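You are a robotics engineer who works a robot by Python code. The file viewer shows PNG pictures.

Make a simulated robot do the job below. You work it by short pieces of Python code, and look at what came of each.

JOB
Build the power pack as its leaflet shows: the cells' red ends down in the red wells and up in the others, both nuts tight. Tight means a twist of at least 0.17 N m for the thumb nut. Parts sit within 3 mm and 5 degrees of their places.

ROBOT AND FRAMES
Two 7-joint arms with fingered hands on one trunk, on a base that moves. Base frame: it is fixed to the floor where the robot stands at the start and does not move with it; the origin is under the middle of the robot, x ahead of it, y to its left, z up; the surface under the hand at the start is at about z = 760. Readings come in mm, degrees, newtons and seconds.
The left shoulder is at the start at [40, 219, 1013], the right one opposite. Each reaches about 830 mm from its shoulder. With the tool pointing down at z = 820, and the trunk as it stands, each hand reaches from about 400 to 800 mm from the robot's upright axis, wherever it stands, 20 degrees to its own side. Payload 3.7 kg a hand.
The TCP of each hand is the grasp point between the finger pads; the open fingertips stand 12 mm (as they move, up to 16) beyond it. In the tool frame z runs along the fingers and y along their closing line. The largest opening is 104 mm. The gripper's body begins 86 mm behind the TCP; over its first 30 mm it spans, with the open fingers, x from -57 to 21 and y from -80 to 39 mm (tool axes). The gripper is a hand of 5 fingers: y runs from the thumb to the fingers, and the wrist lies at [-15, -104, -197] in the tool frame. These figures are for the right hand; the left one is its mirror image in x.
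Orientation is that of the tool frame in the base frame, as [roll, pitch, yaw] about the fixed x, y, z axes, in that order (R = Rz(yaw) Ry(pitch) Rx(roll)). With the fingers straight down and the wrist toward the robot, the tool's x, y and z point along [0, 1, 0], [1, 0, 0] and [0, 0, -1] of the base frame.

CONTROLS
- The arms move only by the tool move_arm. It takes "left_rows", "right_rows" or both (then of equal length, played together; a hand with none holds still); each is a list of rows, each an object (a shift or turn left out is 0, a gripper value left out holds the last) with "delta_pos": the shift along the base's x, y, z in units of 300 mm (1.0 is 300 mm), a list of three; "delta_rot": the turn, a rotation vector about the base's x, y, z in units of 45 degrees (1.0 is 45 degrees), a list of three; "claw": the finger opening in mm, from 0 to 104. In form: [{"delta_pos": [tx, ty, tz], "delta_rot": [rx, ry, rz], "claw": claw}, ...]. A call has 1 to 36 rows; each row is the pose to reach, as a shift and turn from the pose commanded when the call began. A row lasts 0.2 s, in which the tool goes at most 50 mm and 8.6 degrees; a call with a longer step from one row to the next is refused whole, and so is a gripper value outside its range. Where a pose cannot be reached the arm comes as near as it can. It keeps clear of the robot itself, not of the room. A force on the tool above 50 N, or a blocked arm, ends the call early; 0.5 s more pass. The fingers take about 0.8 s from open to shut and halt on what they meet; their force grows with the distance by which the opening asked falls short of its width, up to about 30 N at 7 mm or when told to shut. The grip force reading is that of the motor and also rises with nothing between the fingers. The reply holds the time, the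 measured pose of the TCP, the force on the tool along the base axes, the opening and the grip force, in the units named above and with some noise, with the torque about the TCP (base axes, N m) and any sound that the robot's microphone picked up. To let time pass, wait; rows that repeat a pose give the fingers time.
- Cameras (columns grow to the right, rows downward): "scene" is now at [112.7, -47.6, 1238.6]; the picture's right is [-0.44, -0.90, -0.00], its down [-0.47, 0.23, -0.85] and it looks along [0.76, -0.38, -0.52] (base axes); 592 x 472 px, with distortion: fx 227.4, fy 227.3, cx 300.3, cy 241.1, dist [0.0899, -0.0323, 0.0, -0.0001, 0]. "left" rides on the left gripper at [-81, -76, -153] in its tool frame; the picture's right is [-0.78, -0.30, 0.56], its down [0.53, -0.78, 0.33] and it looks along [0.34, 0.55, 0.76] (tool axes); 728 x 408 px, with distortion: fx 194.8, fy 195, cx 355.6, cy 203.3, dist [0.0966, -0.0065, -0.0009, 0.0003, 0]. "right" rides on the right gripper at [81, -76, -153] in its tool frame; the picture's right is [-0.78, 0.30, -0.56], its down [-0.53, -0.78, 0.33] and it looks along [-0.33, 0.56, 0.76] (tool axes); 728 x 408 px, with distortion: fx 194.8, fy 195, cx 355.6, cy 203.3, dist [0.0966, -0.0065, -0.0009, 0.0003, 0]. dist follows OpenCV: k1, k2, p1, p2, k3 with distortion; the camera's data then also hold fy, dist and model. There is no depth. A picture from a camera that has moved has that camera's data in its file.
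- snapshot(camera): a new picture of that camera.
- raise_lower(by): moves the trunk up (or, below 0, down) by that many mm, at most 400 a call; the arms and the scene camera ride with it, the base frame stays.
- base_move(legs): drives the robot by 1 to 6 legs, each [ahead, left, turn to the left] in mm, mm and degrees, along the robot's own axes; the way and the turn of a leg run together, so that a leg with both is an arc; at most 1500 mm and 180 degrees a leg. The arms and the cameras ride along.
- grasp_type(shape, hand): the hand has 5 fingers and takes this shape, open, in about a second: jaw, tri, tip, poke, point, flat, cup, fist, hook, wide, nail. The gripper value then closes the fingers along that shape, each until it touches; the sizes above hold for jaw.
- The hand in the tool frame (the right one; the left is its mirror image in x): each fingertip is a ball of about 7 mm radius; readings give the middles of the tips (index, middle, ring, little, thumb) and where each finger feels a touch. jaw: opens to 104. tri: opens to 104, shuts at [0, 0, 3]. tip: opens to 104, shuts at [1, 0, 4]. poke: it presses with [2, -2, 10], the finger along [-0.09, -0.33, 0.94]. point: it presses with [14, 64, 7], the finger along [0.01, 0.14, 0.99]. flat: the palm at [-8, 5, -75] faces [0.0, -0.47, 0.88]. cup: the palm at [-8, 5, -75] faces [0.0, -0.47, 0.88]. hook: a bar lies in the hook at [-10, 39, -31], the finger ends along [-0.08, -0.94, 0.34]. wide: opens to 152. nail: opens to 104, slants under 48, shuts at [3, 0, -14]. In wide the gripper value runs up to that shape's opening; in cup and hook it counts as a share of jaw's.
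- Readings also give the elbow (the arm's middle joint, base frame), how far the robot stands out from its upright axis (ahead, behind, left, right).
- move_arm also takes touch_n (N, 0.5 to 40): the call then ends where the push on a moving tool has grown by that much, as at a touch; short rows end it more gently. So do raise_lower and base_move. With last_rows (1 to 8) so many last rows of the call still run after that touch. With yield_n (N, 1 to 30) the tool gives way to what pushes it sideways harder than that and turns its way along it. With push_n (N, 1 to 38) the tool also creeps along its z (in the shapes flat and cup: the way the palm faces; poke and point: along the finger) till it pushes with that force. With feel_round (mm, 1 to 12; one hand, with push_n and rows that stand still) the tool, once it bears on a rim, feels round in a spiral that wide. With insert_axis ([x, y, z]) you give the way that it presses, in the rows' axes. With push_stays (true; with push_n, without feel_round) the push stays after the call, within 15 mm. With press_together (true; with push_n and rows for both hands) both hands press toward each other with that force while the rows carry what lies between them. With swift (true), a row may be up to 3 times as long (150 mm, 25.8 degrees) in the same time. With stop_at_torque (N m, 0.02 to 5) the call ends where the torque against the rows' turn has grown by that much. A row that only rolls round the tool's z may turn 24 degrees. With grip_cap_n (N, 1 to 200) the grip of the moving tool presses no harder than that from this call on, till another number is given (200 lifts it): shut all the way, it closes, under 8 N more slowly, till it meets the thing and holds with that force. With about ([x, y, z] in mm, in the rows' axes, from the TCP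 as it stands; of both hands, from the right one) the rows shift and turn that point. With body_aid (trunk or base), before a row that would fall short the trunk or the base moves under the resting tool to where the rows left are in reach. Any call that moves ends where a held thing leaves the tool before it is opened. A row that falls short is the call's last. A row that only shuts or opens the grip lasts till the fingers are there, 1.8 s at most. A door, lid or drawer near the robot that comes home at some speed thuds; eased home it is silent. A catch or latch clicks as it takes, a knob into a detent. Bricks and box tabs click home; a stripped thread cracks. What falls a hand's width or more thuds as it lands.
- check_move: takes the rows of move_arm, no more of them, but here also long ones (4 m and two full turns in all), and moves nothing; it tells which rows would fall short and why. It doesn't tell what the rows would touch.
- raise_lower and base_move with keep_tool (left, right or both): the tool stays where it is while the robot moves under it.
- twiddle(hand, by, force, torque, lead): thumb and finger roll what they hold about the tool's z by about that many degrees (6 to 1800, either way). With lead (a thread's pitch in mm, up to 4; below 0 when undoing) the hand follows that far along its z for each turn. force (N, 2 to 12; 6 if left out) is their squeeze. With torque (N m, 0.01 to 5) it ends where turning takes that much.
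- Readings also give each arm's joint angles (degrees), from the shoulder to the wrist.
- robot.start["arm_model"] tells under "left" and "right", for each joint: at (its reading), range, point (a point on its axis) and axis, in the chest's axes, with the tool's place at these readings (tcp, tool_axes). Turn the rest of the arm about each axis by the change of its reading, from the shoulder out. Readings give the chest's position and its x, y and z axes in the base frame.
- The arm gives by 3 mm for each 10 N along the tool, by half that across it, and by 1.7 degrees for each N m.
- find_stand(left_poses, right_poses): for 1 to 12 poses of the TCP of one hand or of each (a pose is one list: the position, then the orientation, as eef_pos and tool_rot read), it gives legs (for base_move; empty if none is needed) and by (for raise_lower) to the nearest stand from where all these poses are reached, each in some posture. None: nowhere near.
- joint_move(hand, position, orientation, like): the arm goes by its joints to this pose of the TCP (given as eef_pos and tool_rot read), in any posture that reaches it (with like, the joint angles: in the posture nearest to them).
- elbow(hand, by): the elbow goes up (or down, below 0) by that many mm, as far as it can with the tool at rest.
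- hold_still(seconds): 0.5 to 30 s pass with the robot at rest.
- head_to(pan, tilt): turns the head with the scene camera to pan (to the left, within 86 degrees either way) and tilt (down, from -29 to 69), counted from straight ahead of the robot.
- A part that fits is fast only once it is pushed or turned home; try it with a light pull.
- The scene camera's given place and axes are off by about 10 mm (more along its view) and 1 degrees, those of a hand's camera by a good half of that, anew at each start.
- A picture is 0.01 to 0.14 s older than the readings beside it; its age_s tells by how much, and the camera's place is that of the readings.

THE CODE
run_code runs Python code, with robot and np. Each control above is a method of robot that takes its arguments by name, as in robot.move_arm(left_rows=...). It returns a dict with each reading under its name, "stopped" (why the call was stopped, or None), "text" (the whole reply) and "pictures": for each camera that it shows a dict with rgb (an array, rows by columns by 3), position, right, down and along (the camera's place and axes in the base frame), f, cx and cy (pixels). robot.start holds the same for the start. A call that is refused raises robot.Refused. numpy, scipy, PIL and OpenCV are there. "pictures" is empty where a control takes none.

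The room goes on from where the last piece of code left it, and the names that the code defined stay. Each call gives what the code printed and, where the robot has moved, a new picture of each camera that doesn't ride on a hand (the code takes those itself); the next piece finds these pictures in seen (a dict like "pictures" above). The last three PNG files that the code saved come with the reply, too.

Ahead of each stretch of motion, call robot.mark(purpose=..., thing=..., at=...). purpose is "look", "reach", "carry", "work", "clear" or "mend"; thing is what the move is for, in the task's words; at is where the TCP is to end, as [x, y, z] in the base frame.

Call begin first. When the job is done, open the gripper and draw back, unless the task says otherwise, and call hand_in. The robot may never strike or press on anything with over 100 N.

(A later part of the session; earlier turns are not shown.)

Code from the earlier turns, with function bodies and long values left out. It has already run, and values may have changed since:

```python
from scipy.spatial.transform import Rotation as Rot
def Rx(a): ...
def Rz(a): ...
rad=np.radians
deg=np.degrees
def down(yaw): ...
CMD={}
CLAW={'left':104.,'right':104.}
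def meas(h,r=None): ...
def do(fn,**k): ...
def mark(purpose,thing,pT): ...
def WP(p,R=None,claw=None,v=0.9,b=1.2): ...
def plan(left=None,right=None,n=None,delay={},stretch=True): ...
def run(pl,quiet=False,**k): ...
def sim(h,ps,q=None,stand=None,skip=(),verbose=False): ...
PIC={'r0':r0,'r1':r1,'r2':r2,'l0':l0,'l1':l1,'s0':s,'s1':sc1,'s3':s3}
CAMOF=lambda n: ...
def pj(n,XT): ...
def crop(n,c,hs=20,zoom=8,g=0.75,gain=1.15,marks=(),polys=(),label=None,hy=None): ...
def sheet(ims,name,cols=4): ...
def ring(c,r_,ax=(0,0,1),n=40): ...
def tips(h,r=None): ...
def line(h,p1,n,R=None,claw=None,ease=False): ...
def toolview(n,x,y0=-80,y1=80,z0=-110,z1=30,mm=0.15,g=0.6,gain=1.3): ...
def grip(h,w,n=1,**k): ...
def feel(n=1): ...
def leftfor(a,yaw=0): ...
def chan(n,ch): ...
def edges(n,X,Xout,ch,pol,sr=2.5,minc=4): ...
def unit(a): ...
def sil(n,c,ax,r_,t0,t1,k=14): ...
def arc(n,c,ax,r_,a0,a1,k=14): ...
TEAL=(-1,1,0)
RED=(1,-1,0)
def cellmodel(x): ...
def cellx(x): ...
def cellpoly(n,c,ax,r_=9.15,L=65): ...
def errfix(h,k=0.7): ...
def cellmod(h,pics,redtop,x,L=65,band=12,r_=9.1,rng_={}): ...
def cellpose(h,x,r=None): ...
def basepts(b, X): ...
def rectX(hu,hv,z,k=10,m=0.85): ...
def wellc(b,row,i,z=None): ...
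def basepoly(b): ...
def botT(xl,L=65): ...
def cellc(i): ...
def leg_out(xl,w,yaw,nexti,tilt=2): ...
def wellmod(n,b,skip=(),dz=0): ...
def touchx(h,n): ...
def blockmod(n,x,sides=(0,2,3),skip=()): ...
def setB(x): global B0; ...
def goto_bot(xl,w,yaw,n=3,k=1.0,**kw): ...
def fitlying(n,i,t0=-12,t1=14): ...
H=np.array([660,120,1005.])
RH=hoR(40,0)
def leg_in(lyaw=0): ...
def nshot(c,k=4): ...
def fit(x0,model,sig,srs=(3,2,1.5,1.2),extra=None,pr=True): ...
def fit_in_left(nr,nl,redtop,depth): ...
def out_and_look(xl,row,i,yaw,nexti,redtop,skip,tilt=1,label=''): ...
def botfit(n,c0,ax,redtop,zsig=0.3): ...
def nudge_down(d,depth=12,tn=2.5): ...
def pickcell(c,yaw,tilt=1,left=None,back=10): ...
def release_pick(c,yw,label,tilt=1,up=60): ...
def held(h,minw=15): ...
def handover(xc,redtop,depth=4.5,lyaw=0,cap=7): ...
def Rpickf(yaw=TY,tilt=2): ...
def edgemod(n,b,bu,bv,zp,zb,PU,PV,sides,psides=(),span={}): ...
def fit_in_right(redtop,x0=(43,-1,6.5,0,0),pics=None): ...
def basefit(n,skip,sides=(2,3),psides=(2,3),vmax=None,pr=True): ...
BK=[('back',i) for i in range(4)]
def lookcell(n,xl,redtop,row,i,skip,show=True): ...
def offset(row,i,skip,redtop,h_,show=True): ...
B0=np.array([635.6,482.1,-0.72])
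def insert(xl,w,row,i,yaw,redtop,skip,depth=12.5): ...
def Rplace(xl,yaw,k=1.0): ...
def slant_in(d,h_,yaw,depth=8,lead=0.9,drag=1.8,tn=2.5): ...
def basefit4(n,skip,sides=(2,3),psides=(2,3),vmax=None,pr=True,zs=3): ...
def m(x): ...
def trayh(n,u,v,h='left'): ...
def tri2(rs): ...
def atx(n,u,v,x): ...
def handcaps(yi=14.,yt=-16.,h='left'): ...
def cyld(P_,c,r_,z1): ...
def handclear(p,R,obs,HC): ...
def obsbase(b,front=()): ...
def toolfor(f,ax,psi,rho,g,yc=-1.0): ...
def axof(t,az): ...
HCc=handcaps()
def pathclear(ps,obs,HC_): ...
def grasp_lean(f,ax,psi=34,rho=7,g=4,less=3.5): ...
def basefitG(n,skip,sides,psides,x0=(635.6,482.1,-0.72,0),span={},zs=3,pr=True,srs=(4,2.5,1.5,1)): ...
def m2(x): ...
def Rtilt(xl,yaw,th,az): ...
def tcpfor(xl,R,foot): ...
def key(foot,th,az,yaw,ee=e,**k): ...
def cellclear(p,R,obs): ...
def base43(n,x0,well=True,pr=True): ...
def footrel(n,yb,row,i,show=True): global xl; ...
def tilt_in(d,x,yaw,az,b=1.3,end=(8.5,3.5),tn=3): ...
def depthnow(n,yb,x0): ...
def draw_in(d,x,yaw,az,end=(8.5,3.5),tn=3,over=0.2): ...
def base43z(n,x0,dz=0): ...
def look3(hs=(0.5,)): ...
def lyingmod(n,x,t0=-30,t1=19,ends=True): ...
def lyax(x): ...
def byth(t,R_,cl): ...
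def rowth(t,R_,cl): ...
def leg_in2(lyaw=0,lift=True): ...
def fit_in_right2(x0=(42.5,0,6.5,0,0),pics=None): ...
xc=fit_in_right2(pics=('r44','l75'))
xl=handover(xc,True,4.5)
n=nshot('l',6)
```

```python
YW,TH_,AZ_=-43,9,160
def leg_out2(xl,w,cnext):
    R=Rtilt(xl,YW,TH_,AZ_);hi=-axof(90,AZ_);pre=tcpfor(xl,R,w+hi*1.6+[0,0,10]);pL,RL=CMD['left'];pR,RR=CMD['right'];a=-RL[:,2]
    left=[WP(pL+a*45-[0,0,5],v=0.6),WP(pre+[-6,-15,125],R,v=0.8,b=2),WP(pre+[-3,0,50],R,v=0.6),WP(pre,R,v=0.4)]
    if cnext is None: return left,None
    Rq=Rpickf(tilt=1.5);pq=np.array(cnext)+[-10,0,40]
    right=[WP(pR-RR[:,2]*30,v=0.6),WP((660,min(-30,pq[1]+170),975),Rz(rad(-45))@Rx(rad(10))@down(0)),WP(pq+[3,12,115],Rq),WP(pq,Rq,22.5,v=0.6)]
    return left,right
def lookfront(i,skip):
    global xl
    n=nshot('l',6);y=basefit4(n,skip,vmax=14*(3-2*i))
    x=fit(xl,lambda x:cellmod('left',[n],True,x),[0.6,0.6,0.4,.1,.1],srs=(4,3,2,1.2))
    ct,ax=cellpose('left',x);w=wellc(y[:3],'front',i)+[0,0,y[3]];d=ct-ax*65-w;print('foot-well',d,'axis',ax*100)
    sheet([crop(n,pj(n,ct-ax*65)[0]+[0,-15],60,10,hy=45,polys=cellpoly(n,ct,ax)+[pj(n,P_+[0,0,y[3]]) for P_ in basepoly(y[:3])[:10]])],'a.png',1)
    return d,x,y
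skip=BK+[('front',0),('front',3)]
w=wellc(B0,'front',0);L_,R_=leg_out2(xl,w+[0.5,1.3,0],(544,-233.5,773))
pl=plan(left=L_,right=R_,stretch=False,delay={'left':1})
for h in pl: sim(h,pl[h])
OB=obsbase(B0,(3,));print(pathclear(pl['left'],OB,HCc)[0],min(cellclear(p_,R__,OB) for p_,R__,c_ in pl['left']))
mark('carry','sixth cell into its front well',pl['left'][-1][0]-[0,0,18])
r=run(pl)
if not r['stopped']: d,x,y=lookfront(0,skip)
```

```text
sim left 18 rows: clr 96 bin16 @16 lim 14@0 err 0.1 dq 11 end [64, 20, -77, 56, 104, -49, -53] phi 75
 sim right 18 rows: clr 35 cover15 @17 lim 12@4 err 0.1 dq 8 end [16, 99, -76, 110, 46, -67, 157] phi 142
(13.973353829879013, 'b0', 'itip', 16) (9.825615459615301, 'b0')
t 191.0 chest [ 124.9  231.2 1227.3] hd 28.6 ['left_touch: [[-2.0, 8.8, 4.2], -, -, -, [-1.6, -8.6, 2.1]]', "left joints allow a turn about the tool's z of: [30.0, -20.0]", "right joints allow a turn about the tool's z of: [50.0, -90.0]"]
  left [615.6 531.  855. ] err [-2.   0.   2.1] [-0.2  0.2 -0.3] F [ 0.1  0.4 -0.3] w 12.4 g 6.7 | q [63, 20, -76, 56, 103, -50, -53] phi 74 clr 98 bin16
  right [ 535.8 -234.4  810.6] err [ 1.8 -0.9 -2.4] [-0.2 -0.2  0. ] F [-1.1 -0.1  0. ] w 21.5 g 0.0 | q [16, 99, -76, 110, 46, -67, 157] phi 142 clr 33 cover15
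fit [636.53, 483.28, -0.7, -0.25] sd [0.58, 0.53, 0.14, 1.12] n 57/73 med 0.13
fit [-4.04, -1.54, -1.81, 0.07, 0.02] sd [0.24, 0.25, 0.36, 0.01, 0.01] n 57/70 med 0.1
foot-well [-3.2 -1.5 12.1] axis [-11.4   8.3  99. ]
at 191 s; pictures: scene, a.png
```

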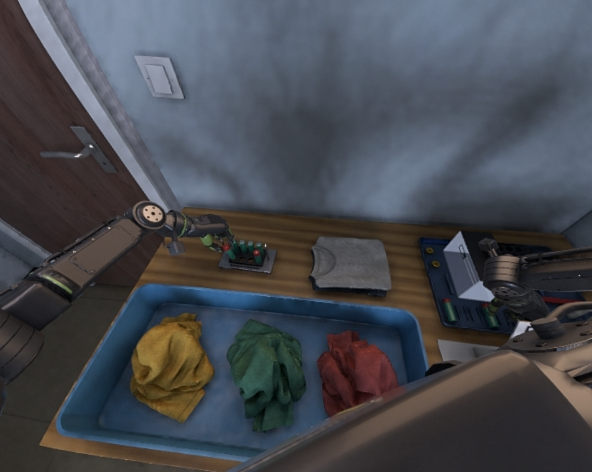

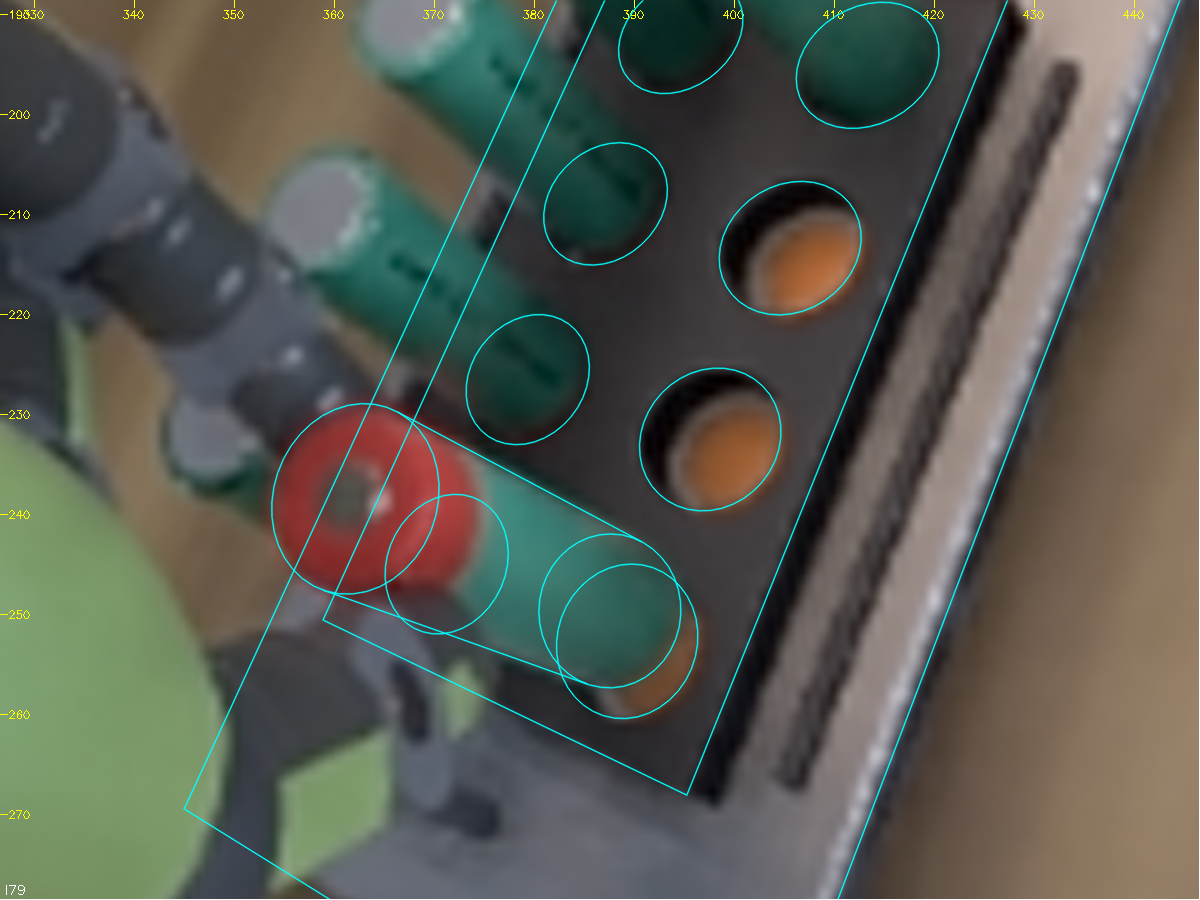

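```python
def tilt_in2(d,x,b=1.5,end=(8.5,3),tn=2):
    pc,Rc0=CMD['left'];f0=pc+Rc0@botT(x);w=f0-d;a=meas('left')[1]@unit([-x[3],-x[4],-1]);az=deg(np.arctan2(a[1],a[0]));hi=-axof(90,az)
    R1=Rtilt(x,YW,end[1],az);dw=Rot.from_matrix(R1@Rc0.T).as_rotvec()
    ks=[(b,max(4,d[2]-6),0),(b,2.2,0),(b,0,0),(b*.45,-2,0),(0.25,-4,0.3),(0.2,-6,0.65),(0.2,-end[0],1)]
    ps=[]
    for o,z,t in ks:
        R=Rot.from_rotvec(dw*t).as_matrix()@Rc0;ps.append((tcpfor(x,R,w+hi*o+[0,0,z]),R,None))
    return run({'left':ps},touch_n=tn)
def atrim(i,skip,x,hs=(0,),bf=None):
    n=nshot('l',8);y=bf(n) if bf else np.r_[basefit(n,skip,vmax=14*(3-2*i)),0];w=wellc(y[:3],'front',i);p,R=meas('left');top_=p+R@x[:3]
    for h_ in hs:
        a=unit(top_-w);cb=botfit(n,w+[0.5,0,h_],a,True,0.05);print(h_,cb[:3]-w,'len %.1f'%np.linalg.norm(top_-cb[:3]),'axis',unit(top_-cb[:3])*100,'top z %.1f'%top_[2])
    sheet([crop(n,pj(n,w)[0],20,18,hy=16,g=0.5,gain=1.8,polys=[pj(n,ring(cb[:3],cb[3],a)),pj(n,ring(w,9.73))]),crop(n,(375,245),30,12,hy=24,g=0.5,gain=1.6)],'a.png',2)
    return top_-w,cb[:3]-w
xl=x.copy()
r=tilt_in2(d,x)
tp,d=atrim(0,skip,x,(1,0))
```

```text
t 193.1 chest [ 125.   231.1 1227.3] hd 28.6 ['left_touch: [[-2.4, 8.9, 4.6], -, -, -, [-2.6, -7.9, 2.9]]', "left joints allow a turn about the tool's z of: [20.0, -20.0]"]
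  left [623.4 529.6 832.3] err [-2.3  0.3 -0.3] [-0.4  0.3 -0.3] F [-0.8  0.2 -0.9] w 12.4 g 6.7 | q [64, 14, -77, 47, 101, -52, -53] phi 74 clr 91 bin16
fit [636.93, 482.5, -0.72] sd [0.13, 0.19, 0.14] n 58/73 med 0.14
fit [621.97, 525.58, 781.61, 9.06] sd [0.3, 0.19, 0.05, 0.13] n 32/36 med 0.12
1 [-0.6  0.9  1. ] len 52.8 axis [-4.5  4.4 99.8] top z 834.3
fit [622.45, 525.54, 780.61, 9.06] sd [0.3, 0.19, 0.05, 0.13] n 32/36 med 0.12
0 [-0.2  0.8 -0. ] len 53.9 axis [-5.3  4.4 99.8] top z 834.3
at 193 s; pictures: scene, a.png
```

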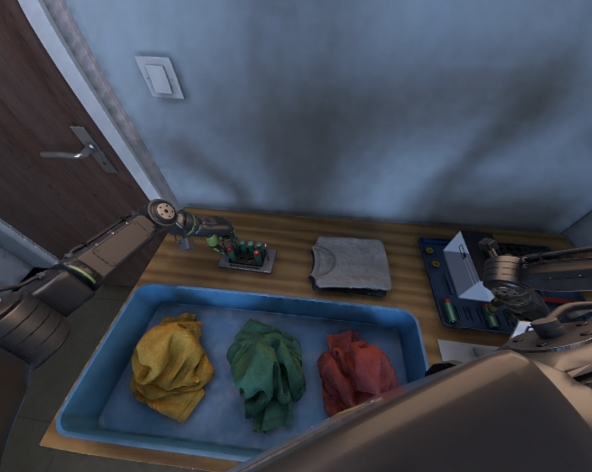

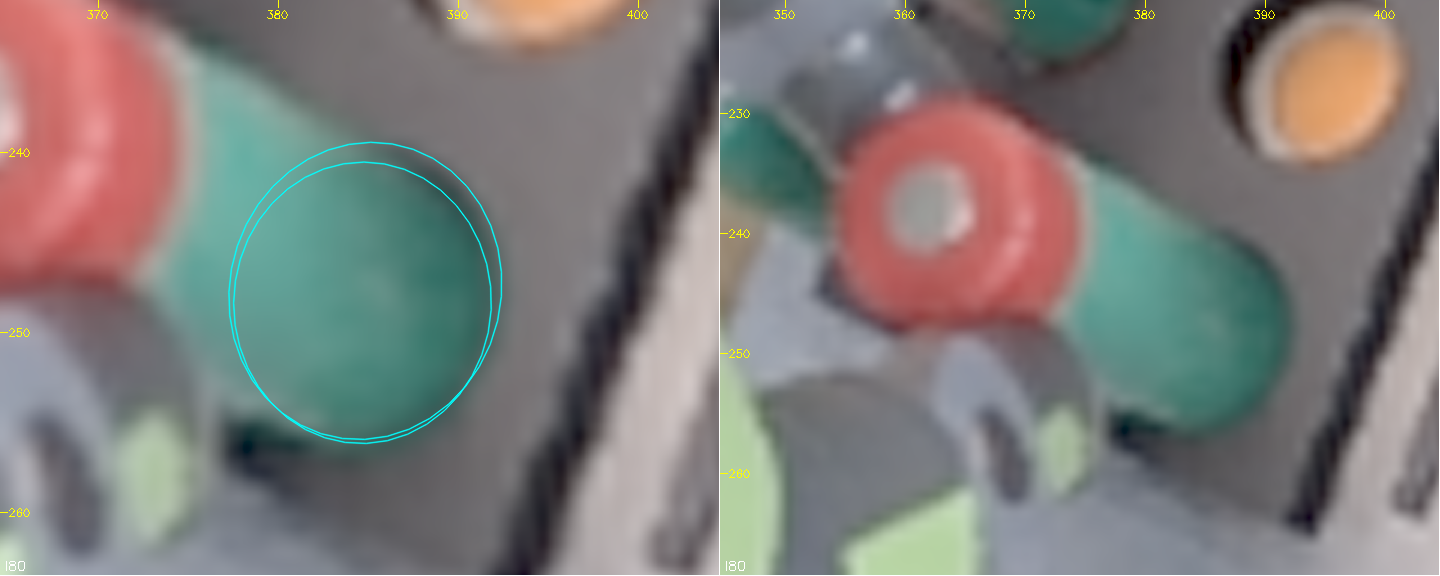

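```python
n=nshot('r',6)
x4e=fit([544,-233.5,772.8,1.8,0],lambda x:lyingmod(n,x,-14,6,False)+lyingmod(n,x,-30,-20,False)[:0]+lyingmod(n,x)[-1:],[3,4,.3,1.2,.2],srs=(4,3,2,1.2));a4=lyax(x4e)
sheet([crop(n,(335,245),45,10,hy=40,g=0.6,gain=1.4,polys=cellpoly(n,x4e[:3]+a4*32.5,a4))],'b.png',1)
```

```text
fit [544.16, -234.43, 772.78, 1.68, -0.0] sd [1.73, 0.27, 0.3, 1.03, 0.2] n 33/46 med 0.09
at 193 s; pictures: b.png
```

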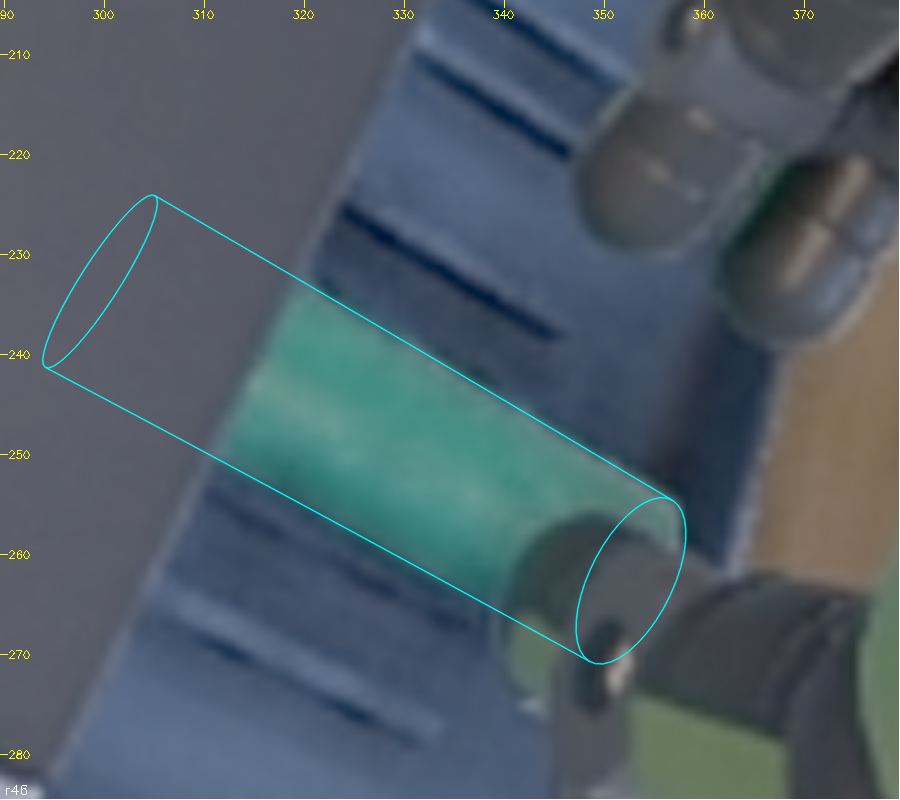

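```python
def release_pick2(xq,label,up=60):
    mark('clear','cell in its well',CMD['left'][0]+[0,0,up])
    do('move_arm',left_rows=[{'claw':22.}]);CLAW['left']=22.
    Rq=Rpickf(xq[3],1.5);e=(CMD['right'][0]-PIC_e)*[0.7,0.7,0]
    g=np.r_[xq[:2],773.]+Rz(rad(xq[3]))@[-9.5,17.5,1.3]-Rq@[0,-17.5,3.0]
    mark('reach',label,g)
    r=run(plan(right=[WP(g+e+[0,0,13],Rq,20,v=0.35,b=0.2),WP(g+e,Rq,v=0.1)],left=[WP(CMD['left'][0]+[0,0,up],v=0.4)],stretch=False))
    if r['stopped']: return False
    r=grip('right',0,grip_cap_n=6);print(r['right_fingertips'],tips('right')[[0,1,4],2])
    return 9<r['right_width']<16
PIC_e=meas('right',PIC[n]['read'])[0]
ok=release_pick2(x4e,'seventh cell');print(ok)
n=nshot('l');sheet([crop(n,(400,230),70,6,hy=50,g=0.6,gain=1.3)],'b.png',1)
```

```text
t 195.7 chest [ 125.2  233.2 1228.4] hd 28.6 ['right_touch: [-, -, -, -, [3.6, -21.8, 11.9]]', "left joints allow a turn about the tool's z of: [20.0, -150.0]", "right joints allow a turn about the tool's z of: [50.0, -90.0]"]
  left [622.5 530.1 891.7] err [-3.3  0.8 -0.9] [-0.3  0.1 -0.3] F [-0.4 -0.3 -0.4] w 21.6 g 0.0 | q [70, 18, -79, 56, 101, -55, -44] phi 77 clr 141 bin14
  right [ 534.1 -233.4  780.5] err [0.9 1.7 2.3] [ 0.  -0.4 -0.1] F [0.3 1.8 8. ] w 20.3 g 0.0 | q [15, 94, -77, 105, 44, -66, 159] phi 143 clr 29 cover15
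t 196.8 chest [ 125.1  232.8 1227.8] hd 28.6 ['left_mean force: [-0.01, 0.18, -0.13]', 'right_mean force: [-0.02, 0.05, 4.72]', 'right_touch: [[10.8, 9.9, 7.7], [-8.8, 8.3, 5.3], -, -, [0.1, -8.8, 4.3]]', "right joints allow a turn about the tool's z of: [50.0, -90.0]"]
  right [ 533.8 -234.1  780.1] err [0.6 1.  1.9] [-0.4 -0.3  0. ] F [ 0.4 -0.5  3.3] w 12.3 g 6.0 | q [15, 94, -77, 105, 44, -66, 159] phi 143 clr 30 cover14
[[9.1, 13.2, 4.1], [-9.2, 13.4, 2.8], [-25.1, -7.4, -59.4], [-35.8, -8.1, -65.7], [-0.1, -14.0, 3.0]] [776.6 778.3 776.3]
True
at 197 s; pictures: scene, b.png
```

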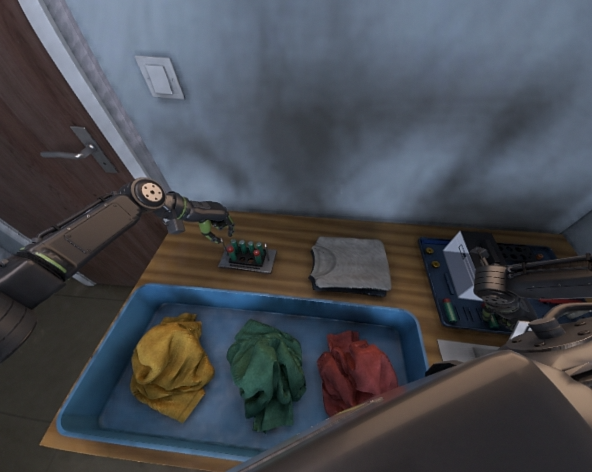

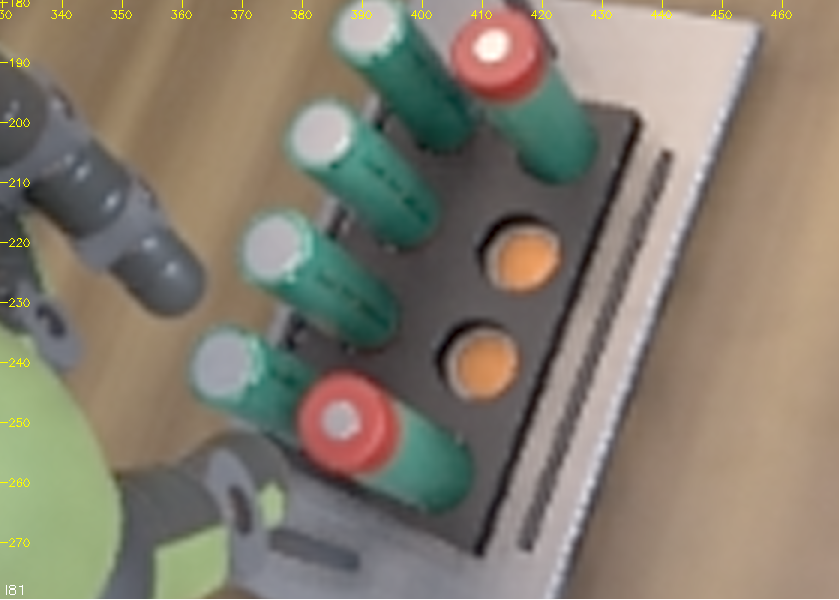

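```python
def lift_in():
    mark('carry','cell to the left hand',H)
    p0,R=CMD['right']
    r=run({'right':[(p0+[0,0,3.5],R,None),(p0+[0,0,10],R,None)]})
    t=r.get('right_touch')
    if r['stopped'] or not t or any(t[k] is None for k in (0,1,4)) or (t[0][2]+t[1][2])/4+t[4][2]/2>6.3: print('weak hold');return None
    r=run(leg_in2())
    if not r['stopped']: return fit_in_right2()
xc=lift_in()
```

```text
t 197.7 chest [ 125.2  232.8 1227.8] hd 28.6 ['right_touch: [[8.8, 8.1, 5.8], [-8.4, 8.0, 5.4], -, -, [-0.5, -8.1, 5.1]]', "right joints allow a turn about the tool's z of: [50.0, -90.0]"]
  right [ 532.9 -236.2  786.5] err [-0.3 -1.2 -1.7] [-0.3 -0.2  0. ] F [ 0.5  0.  -0.2] w 12.3 g 5.6 | q [15, 95, -77, 106, 44, -66, 159] phi 143 clr 31 cover15
 sim right 21 rows: clr 32 cover15 @0 lim 12@14 err 0.1 dq 6 end [29, 104, -55, 126, 34, -17, 114] phi 114
 sim left 21 rows: clr 145 bin14 @0 lim 17@20 err 0.1 dq 9 end [77, -6, -87, 72, 71, -31, 70] phi 79
t 203.0 chest [ 126.5  230.4 1226.8] hd 28.6 ['right_touch: [[8.7, 8.1, 6.0], [-9.2, 7.3, 4.4], -, -, [0.1, -8.7, 5.3]]', "left joints allow a turn about the tool's z of: [10.0, -60.0]", "right joints allow a turn about the tool's z of: [120.0, -360.0]"]
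  left [ 659.2  177.4 1044. ] err [-0.8  0.9  0.7] [-0.1 -0.3 -0.1] F [-0.1 -0.4  0.8] w 25.1 g 0.0 | q [78, -5, -87, 73, 71, -31, 71] phi 80 clr 196 wall15
  right [ 659.4  119.9 1005.2] err [-0.6 -0.1  0.2] [-0.  -0.2 -0.1] F [ 0.7 -0.5 -1. ] w 11.9 g 5.9 | q [29, 104, -56, 127, 34, -18, 114] phi 114 clr 94 shelf5
fit [43.86, -1.75, 7.06, -0.04, -0.01, -0.19, -1.95, -0.65] sd [0.31, 0.41, 0.78, 0.01, 0.01, 0.44, 0.71, 0.95] n 96/125 med 0.14
at 203 s; pictures: scene, a.png
```

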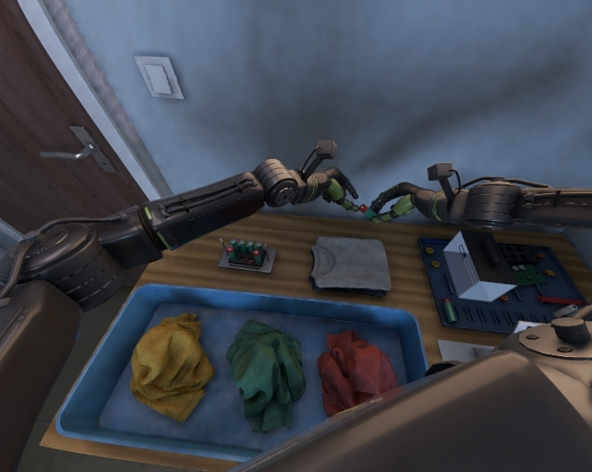

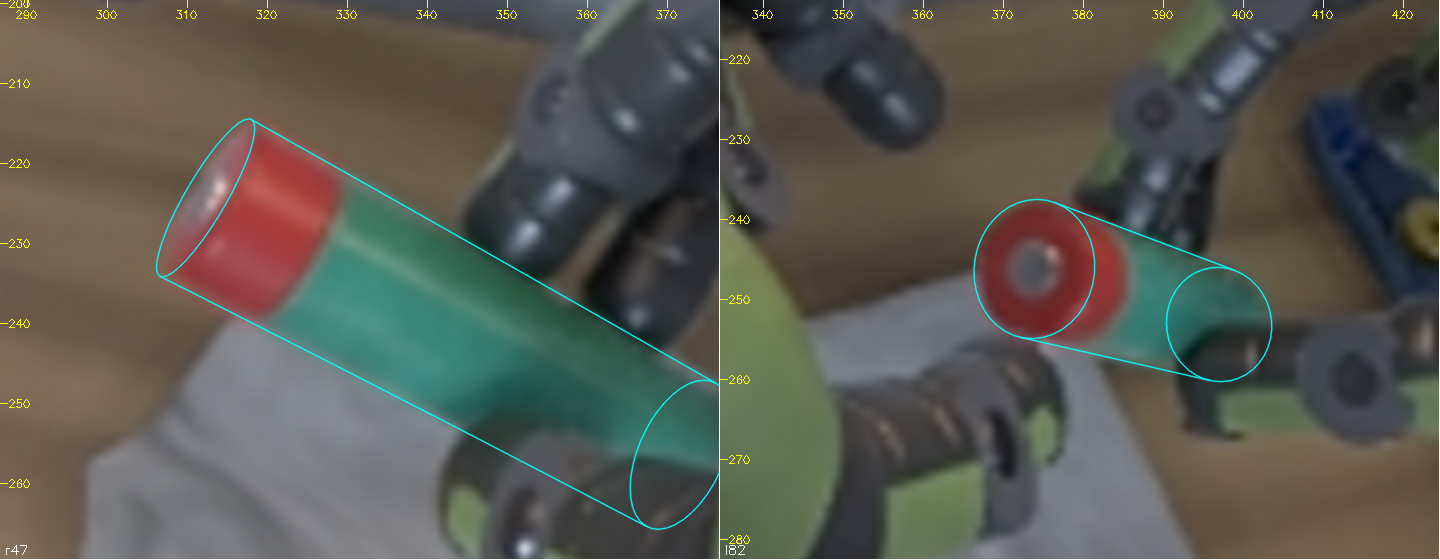

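```python
def handover2(xc,depth=4.5,cap=7):
    ct,ax=cellpose('right',xc);ct=ct+xc[5:8];RL=leftfor(ax,0);gl=ct-RL@[-0.3,-0.5,-depth-0.7]
    mark('reach','red end of the cell',gl)
    run(line('left',gl+errfix('left',1.0),3,RL,ease=True),quiet=True)
    def where():
        nl=nshot('l',3);p,R=meas('left');ct,ax=cellpose('right',xc);a=R.T@ax;t=R.T@(ct+xc[5:8]-p)
        def m(x):
            c=p+R@x;return [(nl,X,Xo,RED,1,12) for X,Xo in sil(nl,c,ax,9.1,-9,-2,5)]+[(nl,*arc(nl,c-ax*0.3,ax,8.8,110,250),RED,1,8),(lambda X:(nl,X,X-ax,RED,1,20))(arc(nl,c-ax*10.8,ax,9.1,-55,55)[0])]
        x=fit(t,m,[1.5,1.5,1.5],srs=(7,4,2,1.2));print('predicted',t);return x,R
    x,R=where()
    if abs(x[0]+0.4)>1.6 or abs(x[2]+depth)>2.2:
        print('recentre');run(line('left',CMD['left'][0]+R@[x[0]+0.4,0,x[2]+depth],1),quiet=True);where()
    r=grip('left',0,grip_cap_n=cap)
    if not held('left'): print('NO HOLD');return None
    r=grip('right',26)
    return fit_in_left(nshot('r'),nshot('l'),True,depth)
xl=handover2(xc);print(xl)
```

```text
fit [1.77, 2.38, -5.49] sd [0.53, 0.54, 1.04] n 37/38 med 0.16
predicted [-1.2  1.9 -5.8]
recentre
fit [0.56, 1.32, -3.22] sd [0.53, 0.54, 1.07] n 38/38 med 0.18
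predicted [-1.7  1.2 -4.2]
t 206.0 chest [ 126.5  230.2 1226.8] hd 28.6 ['left_mean force: [0.88, -0.32, 0.18]', 'left_touch: [[-0.3, 8.7, 3.9], -, -, -, [-0.3, -10.1, 1.8]]', 'right_mean force: [-0.76, 0.16, -0.13]', 'right_touch: [[9.3, 7.5, 5.9], [-8.3, 8.1, 4.7], -, -, [0.5, -9.0, 4.8]]', "left joints allow a turn about the tool's z of: [10.0, -60.0]"]
  left [ 656.4  154.3 1022.9] err [-2.6  0.7  0.8] [-0.4 -0.1 -0.1] F [ 0.8 -0.2 -0.6] w 13.2 g 6.7 | q [74, -8, -88, 73, 59, -30, 80] phi 78 clr 201 bin5
t 207.3 chest [ 126.5  230.2 1226.8] hd 28.6 ['left_mean force: [0.77, -0.12, 0.2]', 'left_touch: [[-1.0, 8.5, 5.5], -, -, -, [-0.5, -10.4, 3.1]]', 'right_mean force: [-0.58, 0.16, 0.0]', "right joints allow a turn about the tool's z of: [120.0, -360.0]"]
  right [ 659.1  119.9 1005.2] err [-0.9 -0.1  0.2] [-0.  -0.2 -0.1] F [-0.5  0.2 -0.2] w 25.1 g 0.1 | q [30, 104, -56, 127, 34, -18, 114] phi 114 clr 93 shelf5
fit [-1.54, -2.15, -1.89, 0.06, 0.02, 1.18, 1.73, -1.88] sd [0.44, 0.44, 0.83, 0.01, 0.01, 0.6, 0.41, 0.72] n 104/140 med 0.11
[-1.5 -2.1 -1.9  0.1  0. ]
at 207 s; pictures: scene, b.png
```

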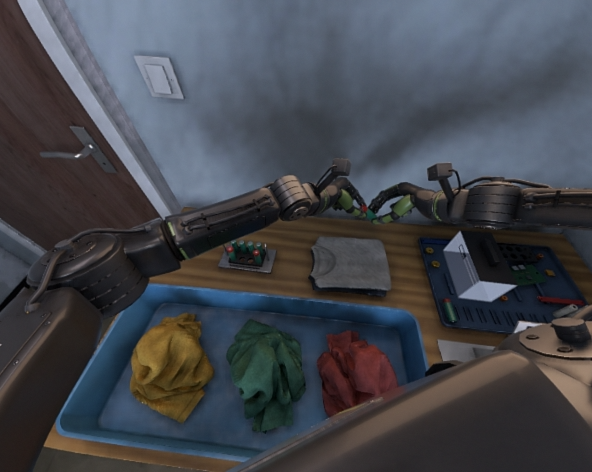

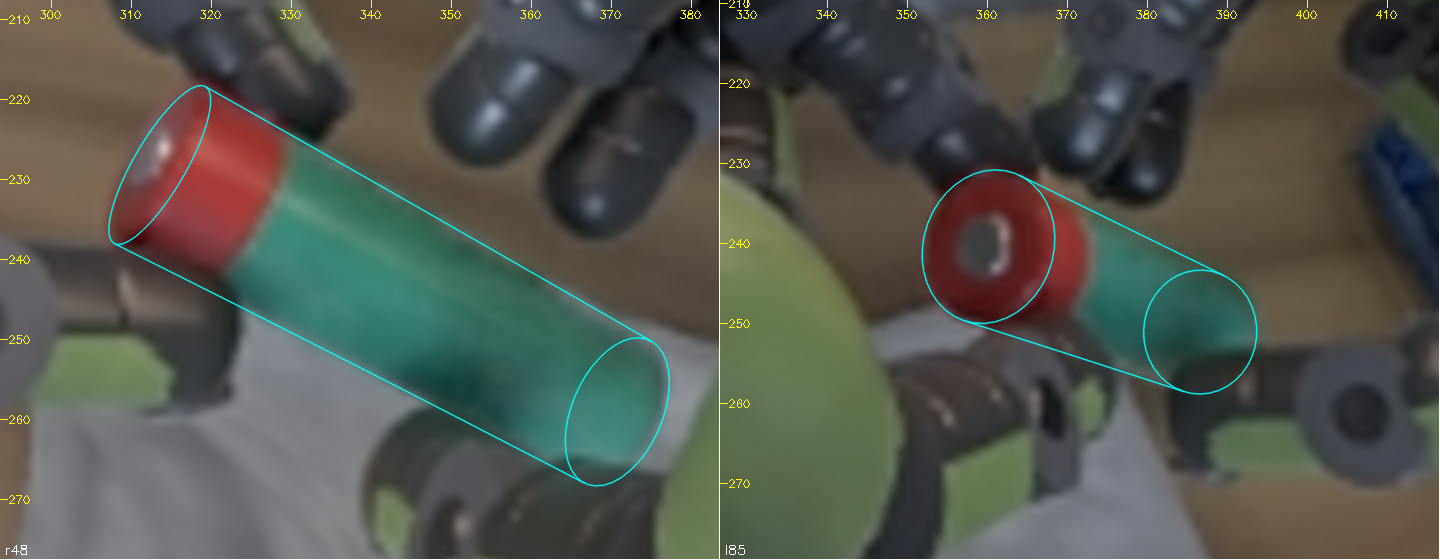

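```python
print(cellc(1))
skip=BK+[('front',0),('front',1),('front',3)]
w=wellc(B0,'front',1);L_,R_=leg_out2(xl,w+[3.5,1.5,0],cellc(1))
pl=plan(left=L_,right=R_,stretch=False,delay={'left':1})
for h in pl: sim(h,pl[h])
OB=obsbase(B0,(0,3));print(pathclear(pl['left'],OB,HCc)[0],min(cellclear(p_,R__,OB) for p_,R__,c_ in pl['left']))
mark('carry','seventh cell into its front well',pl['left'][-1][0]-[0,0,18])
r=run(pl)
if not r['stopped']: d,x,y=lookfront(1,skip)
```

```text
[ 543.  -133.   772.5]
 sim left 18 rows: clr 91 bin16 @16 lim 15@0 err 0.1 dq 13 end [66, 21, -85, 64, 102, -40, -45] phi 82
 sim right 18 rows: clr 40 leaf10 @17 lim 9@17 err 0.1 dq 9 end [10, 89, -60, 119, 46, -87, 163] phi 122
(8.858682771999677, 'f0', 'ttip', 16) (6.574796235299392, 'f0')
t 212.1 chest [ 125.9  232.2 1226.5] hd 28.6 ['left_touch: [[-0.8, 7.6, 4.1], -, -, -, [-2.0, -9.7, 3.2]]', "left joints allow a turn about the tool's z of: [40.0, -10.0]", "right joints allow a turn about the tool's z of: [20.0, -120.0]"]
  left [615.7 502.1 853.4] err [-3.5  1.8  0.2] [-0.3  0.2  0.1] F [-0.2 -0.2 -0.4] w 13.3 g 7.3 | q [66, 21, -84, 65, 101, -40, -44] phi 81 clr 92 bin16
  right [ 533.9 -131.9  815.3] err [0.9 1.1 2.8] [ 0.  -0.3  0.1] F [0.  0.2 0.7] w 23.1 g 0.0 | q [10, 89, -60, 119, 46, -87, 163] phi 122 clr 40 leaf10
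fit [636.68, 483.55, -0.7, -1.18] sd [0.75, 0.56, 0.14, 1.37] n 42/51 med 0.11
fit [-0.52, -2.5, -2.11, 0.02, 0.01] sd [0.25, 0.27, 0.36, 0.01, 0.01] n 57/70 med 0.07
foot-well [-1.1  0.4 11.4] axis [-11.7   8.4  99. ]
at 212 s; pictures: scene, a.png
```

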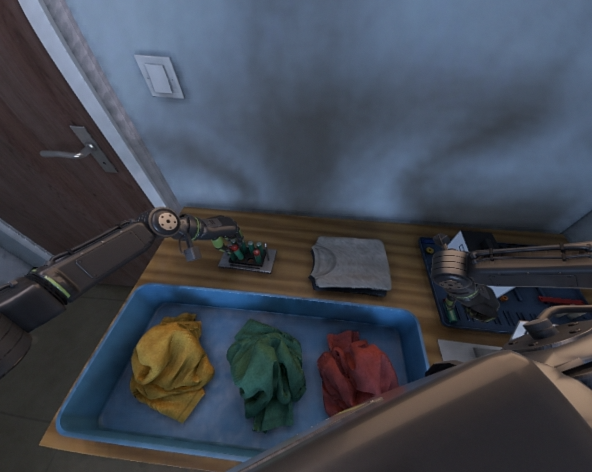

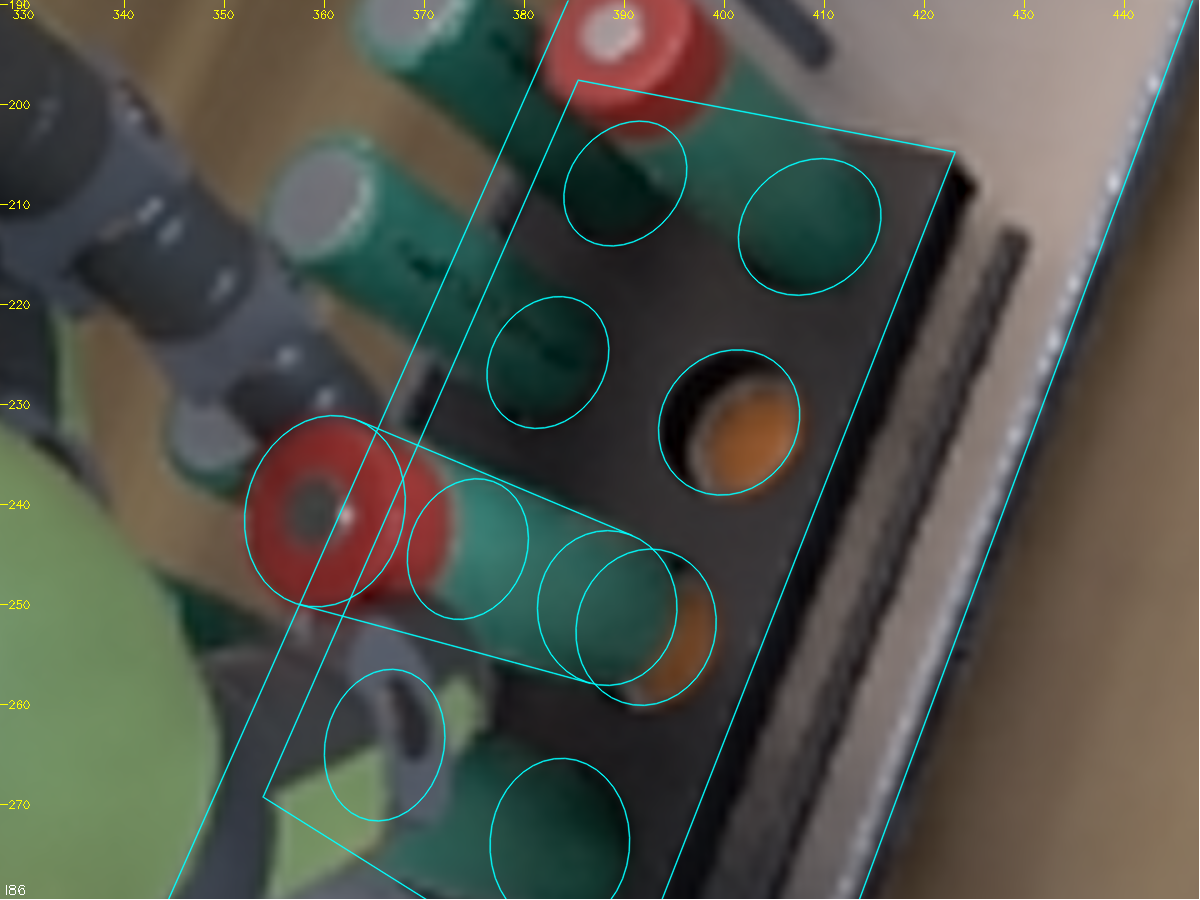

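```python
xl=x.copy()
r=tilt_in2(d+[0.45,0,-0.8],x,end=(8,3))
tp,d=atrim(1,skip,x,(1,0))
```

```text
STOPPED: stopped in row 7 (left hand): the force on the tool changed by as much as was asked; the commanded pose now lies on the row's line, as far along as the tool got
t 214.1 chest [ 125.6  232.3 1226.5] hd 28.6 ['left_touch: [[-1.0, 8.4, 4.5], -, -, -, [-0.7, -8.7, 1.8]]', "left joints allow a turn about the tool's z of: [30.0, -10.0]", "stopped in row 7 (left hand): the force on the tool changed by as much as was asked; the commanded pose now lies on the row's line, as far along as the tool got"]
  left [620.3 499.  839.2] err [0. 0. 0.] [0. 0. 0.] F [0.3 0.1 2.6] w 13.3 g 6.5 | q [66, 18, -85, 60, 100, -42, -43] phi 81 clr 85 bin16
fit [635.33, 482.81, -0.71] sd [0.18, 0.2, 0.14] n 42/51 med 0.12
fit [618.46, 495.18, 781.61, 9.01] sd [0.28, 0.19, 0.05, 0.13] n 36/36 med 0.12
1 [-2.2 -1.8  1. ] len 59.7 axis [-0.7  8.8 99.6] top z 841.1
fit [618.98, 495.13, 780.61, 9.02] sd [0.28, 0.19, 0.05, 0.13] n 36/36 med 0.14
0 [-1.7 -1.9 -0. ] len 60.7 axis [-1.6  8.8 99.6] top z 841.1
at 214 s; pictures: scene, a.png
```

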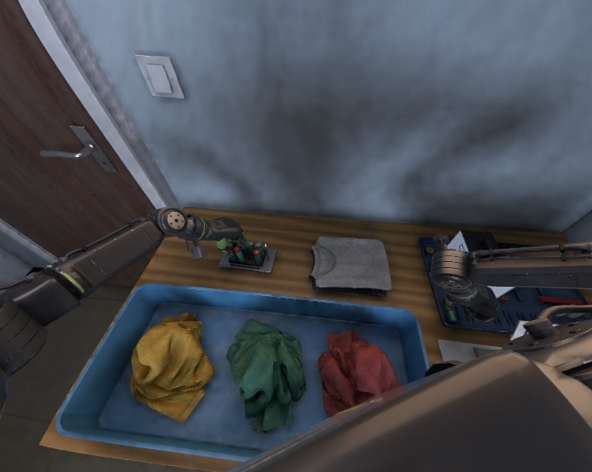

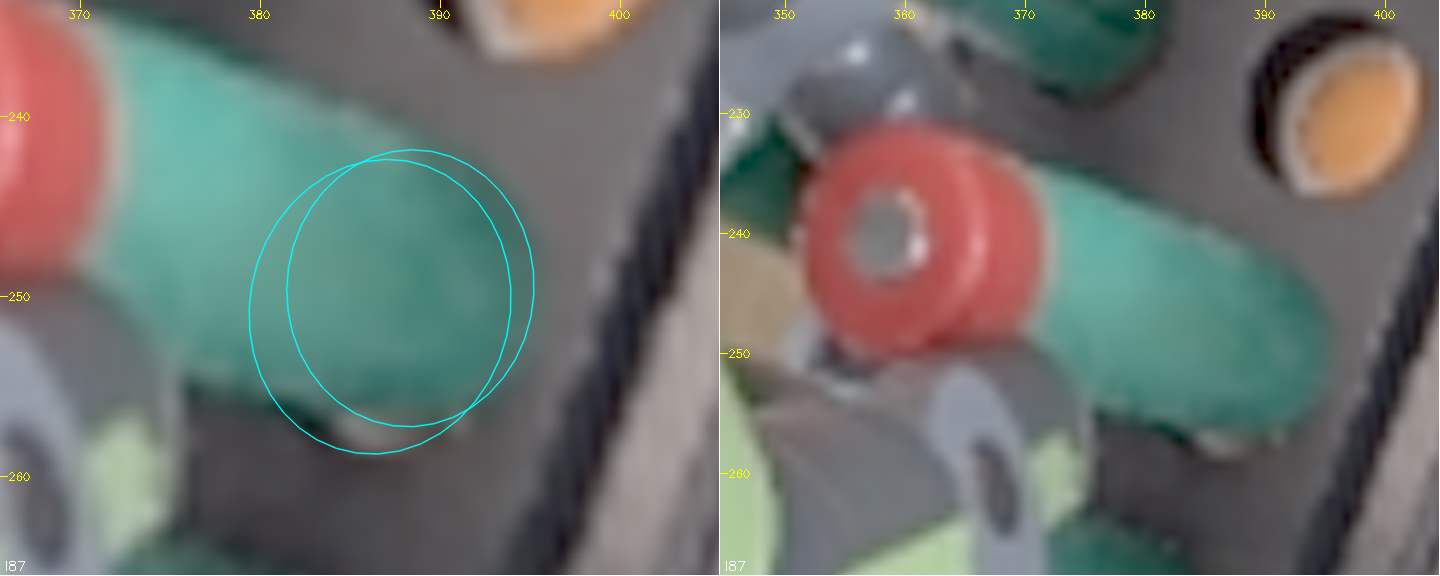

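```python
n='l87';p,R=meas('left')
x=fit(xl,lambda x:cellmod('left',[n],True,x),[0.5,0.6,1.5,.1,.1],srs=(3,2,1.2));ct,ax=cellpose('left',x);print(ct,ct-ax*65,ax*100)
def refoot(x,d,th=8.5,az=150,b=1.2,h=2.6,lift=2.2):
    pc,Rc0=CMD['left'];f0=pc+Rc0@botT(x);w=f0-d;hi=-axof(90,az);R1=Rtilt(x,YW,th,az)
    return run({'left':[(pc+[0,0,lift],Rc0,None),(tcpfor(x,R1,w+hi*b+[0,0,h]),R1,None)]})
r=refoot(x,np.array([-2.0,-1.9,-0.8]))
tp,d=atrim(1,skip,x,(3,2))
```

```text
fit [-1.06, -2.16, -2.21, -0.02, 0.01] sd [0.36, 0.4, 0.68, 0.01, 0.01] n 57/70 med 0.06
[617.9 499.8 841.2] [620.9 494.7 776.5] [-4.7  7.8 99.6]
t 215.1 chest [ 125.8  232.3 1226.5] hd 28.6 ['left_touch: [[-1.1, 7.5, 3.8], -, -, -, [-1.8, -9.7, 3.0]]', "left joints allow a turn about the tool's z of: [40.0, -10.0]"]
  left [616.8 500.2 842.4] err [-1.5  0.2  0. ] [ 0.4  0.5 -0. ] F [ 0.2  0.3 -0.9] w 13.3 g 6.8 | q [65, 21, -86, 66, 96, -37, -41] phi 82 clr 76 bin16
fit [634.87, 483.22, -0.72] sd [0.19, 0.21, 0.14] n 42/51 med 0.11
fit [620.44, 498.24, 783.61, 9.04] sd [0.28, 0.18, 0.05, 0.13] n 36/36 med 0.05
3 [0.2 0.8 3. ] len 61.0 axis [-10.2   4.6  99.4] top z 844.3
fit [621.05, 498.23, 782.61, 9.04] sd [0.28, 0.18, 0.05, 0.13] n 36/36 med 0.05
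2 [0.9 0.8 2. ] len 62.1 axis [-11.1   4.5  99.3] top z 844.3
at 215 s; pictures: scene, a.png
```

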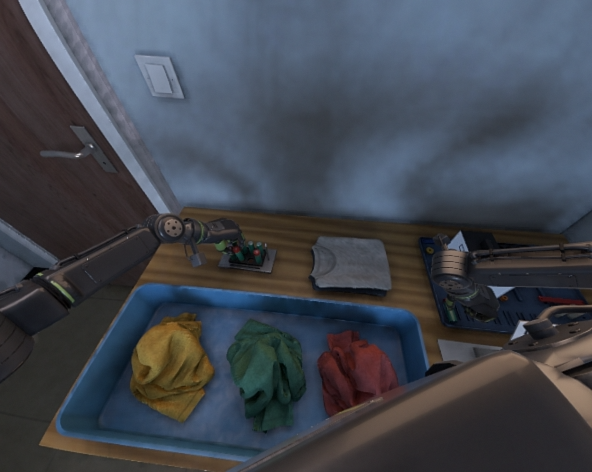

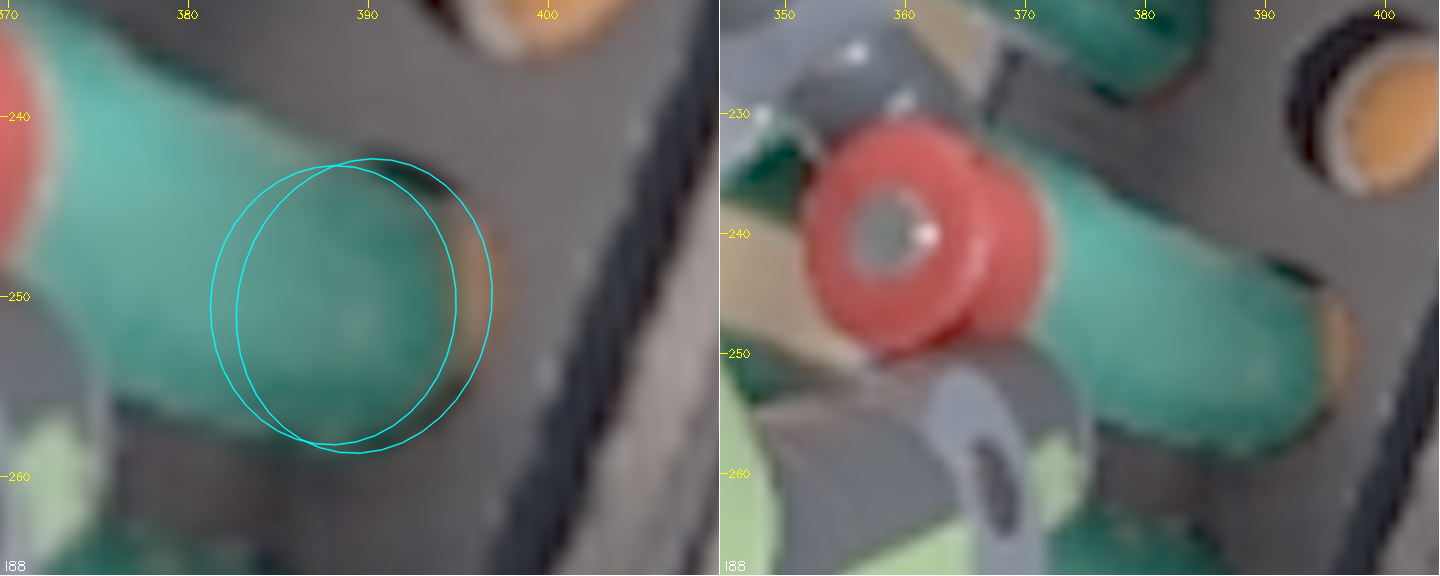

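```python
for m_ in ('l80','l86','l87','l88'):
    yy=basefit4(m_,skip if m_!='l80' else BK+[('front',0),('front',3)],vmax=14 if m_!='l80' else 42);print(m_,meas('left',PIC[m_]['read'])[0],meas('left',PIC[m_]['read'])[0]-np.r_[yy[:2]-[635.6,482.1],yy[3]])
sheet([crop(m_,(385,225),70,5,hy=55,g=0.6,gain=1.3) for m_ in ['l87','l88']],'b.png',2)
```

```text
fit [636.7, 482.72, -0.72, 0.55] sd [0.44, 0.42, 0.14, 0.97] n 58/73 med 0.13
l80 [623.4 529.6 832.3] [622.3 529.  831.8]
fit [636.68, 483.55, -0.7, -1.18] sd [0.75, 0.56, 0.14, 1.37] n 42/51 med 0.11
l86 [615.7 502.1 853.4] [614.6 500.6 854.6]
fit [635.91, 482.37, -0.71, -1.16] sd [0.68, 0.5, 0.14, 1.29] n 42/51 med 0.13
l87 [620.3 499.  839.2] [620.  498.7 840.4]
fit [635.62, 482.71, -0.72, -1.34] sd [0.77, 0.53, 0.14, 1.28] n 42/51 med 0.1
l88 [616.8 500.2 842.4] [616.7 499.6 843.7]
at 215 s; pictures: b.png
```

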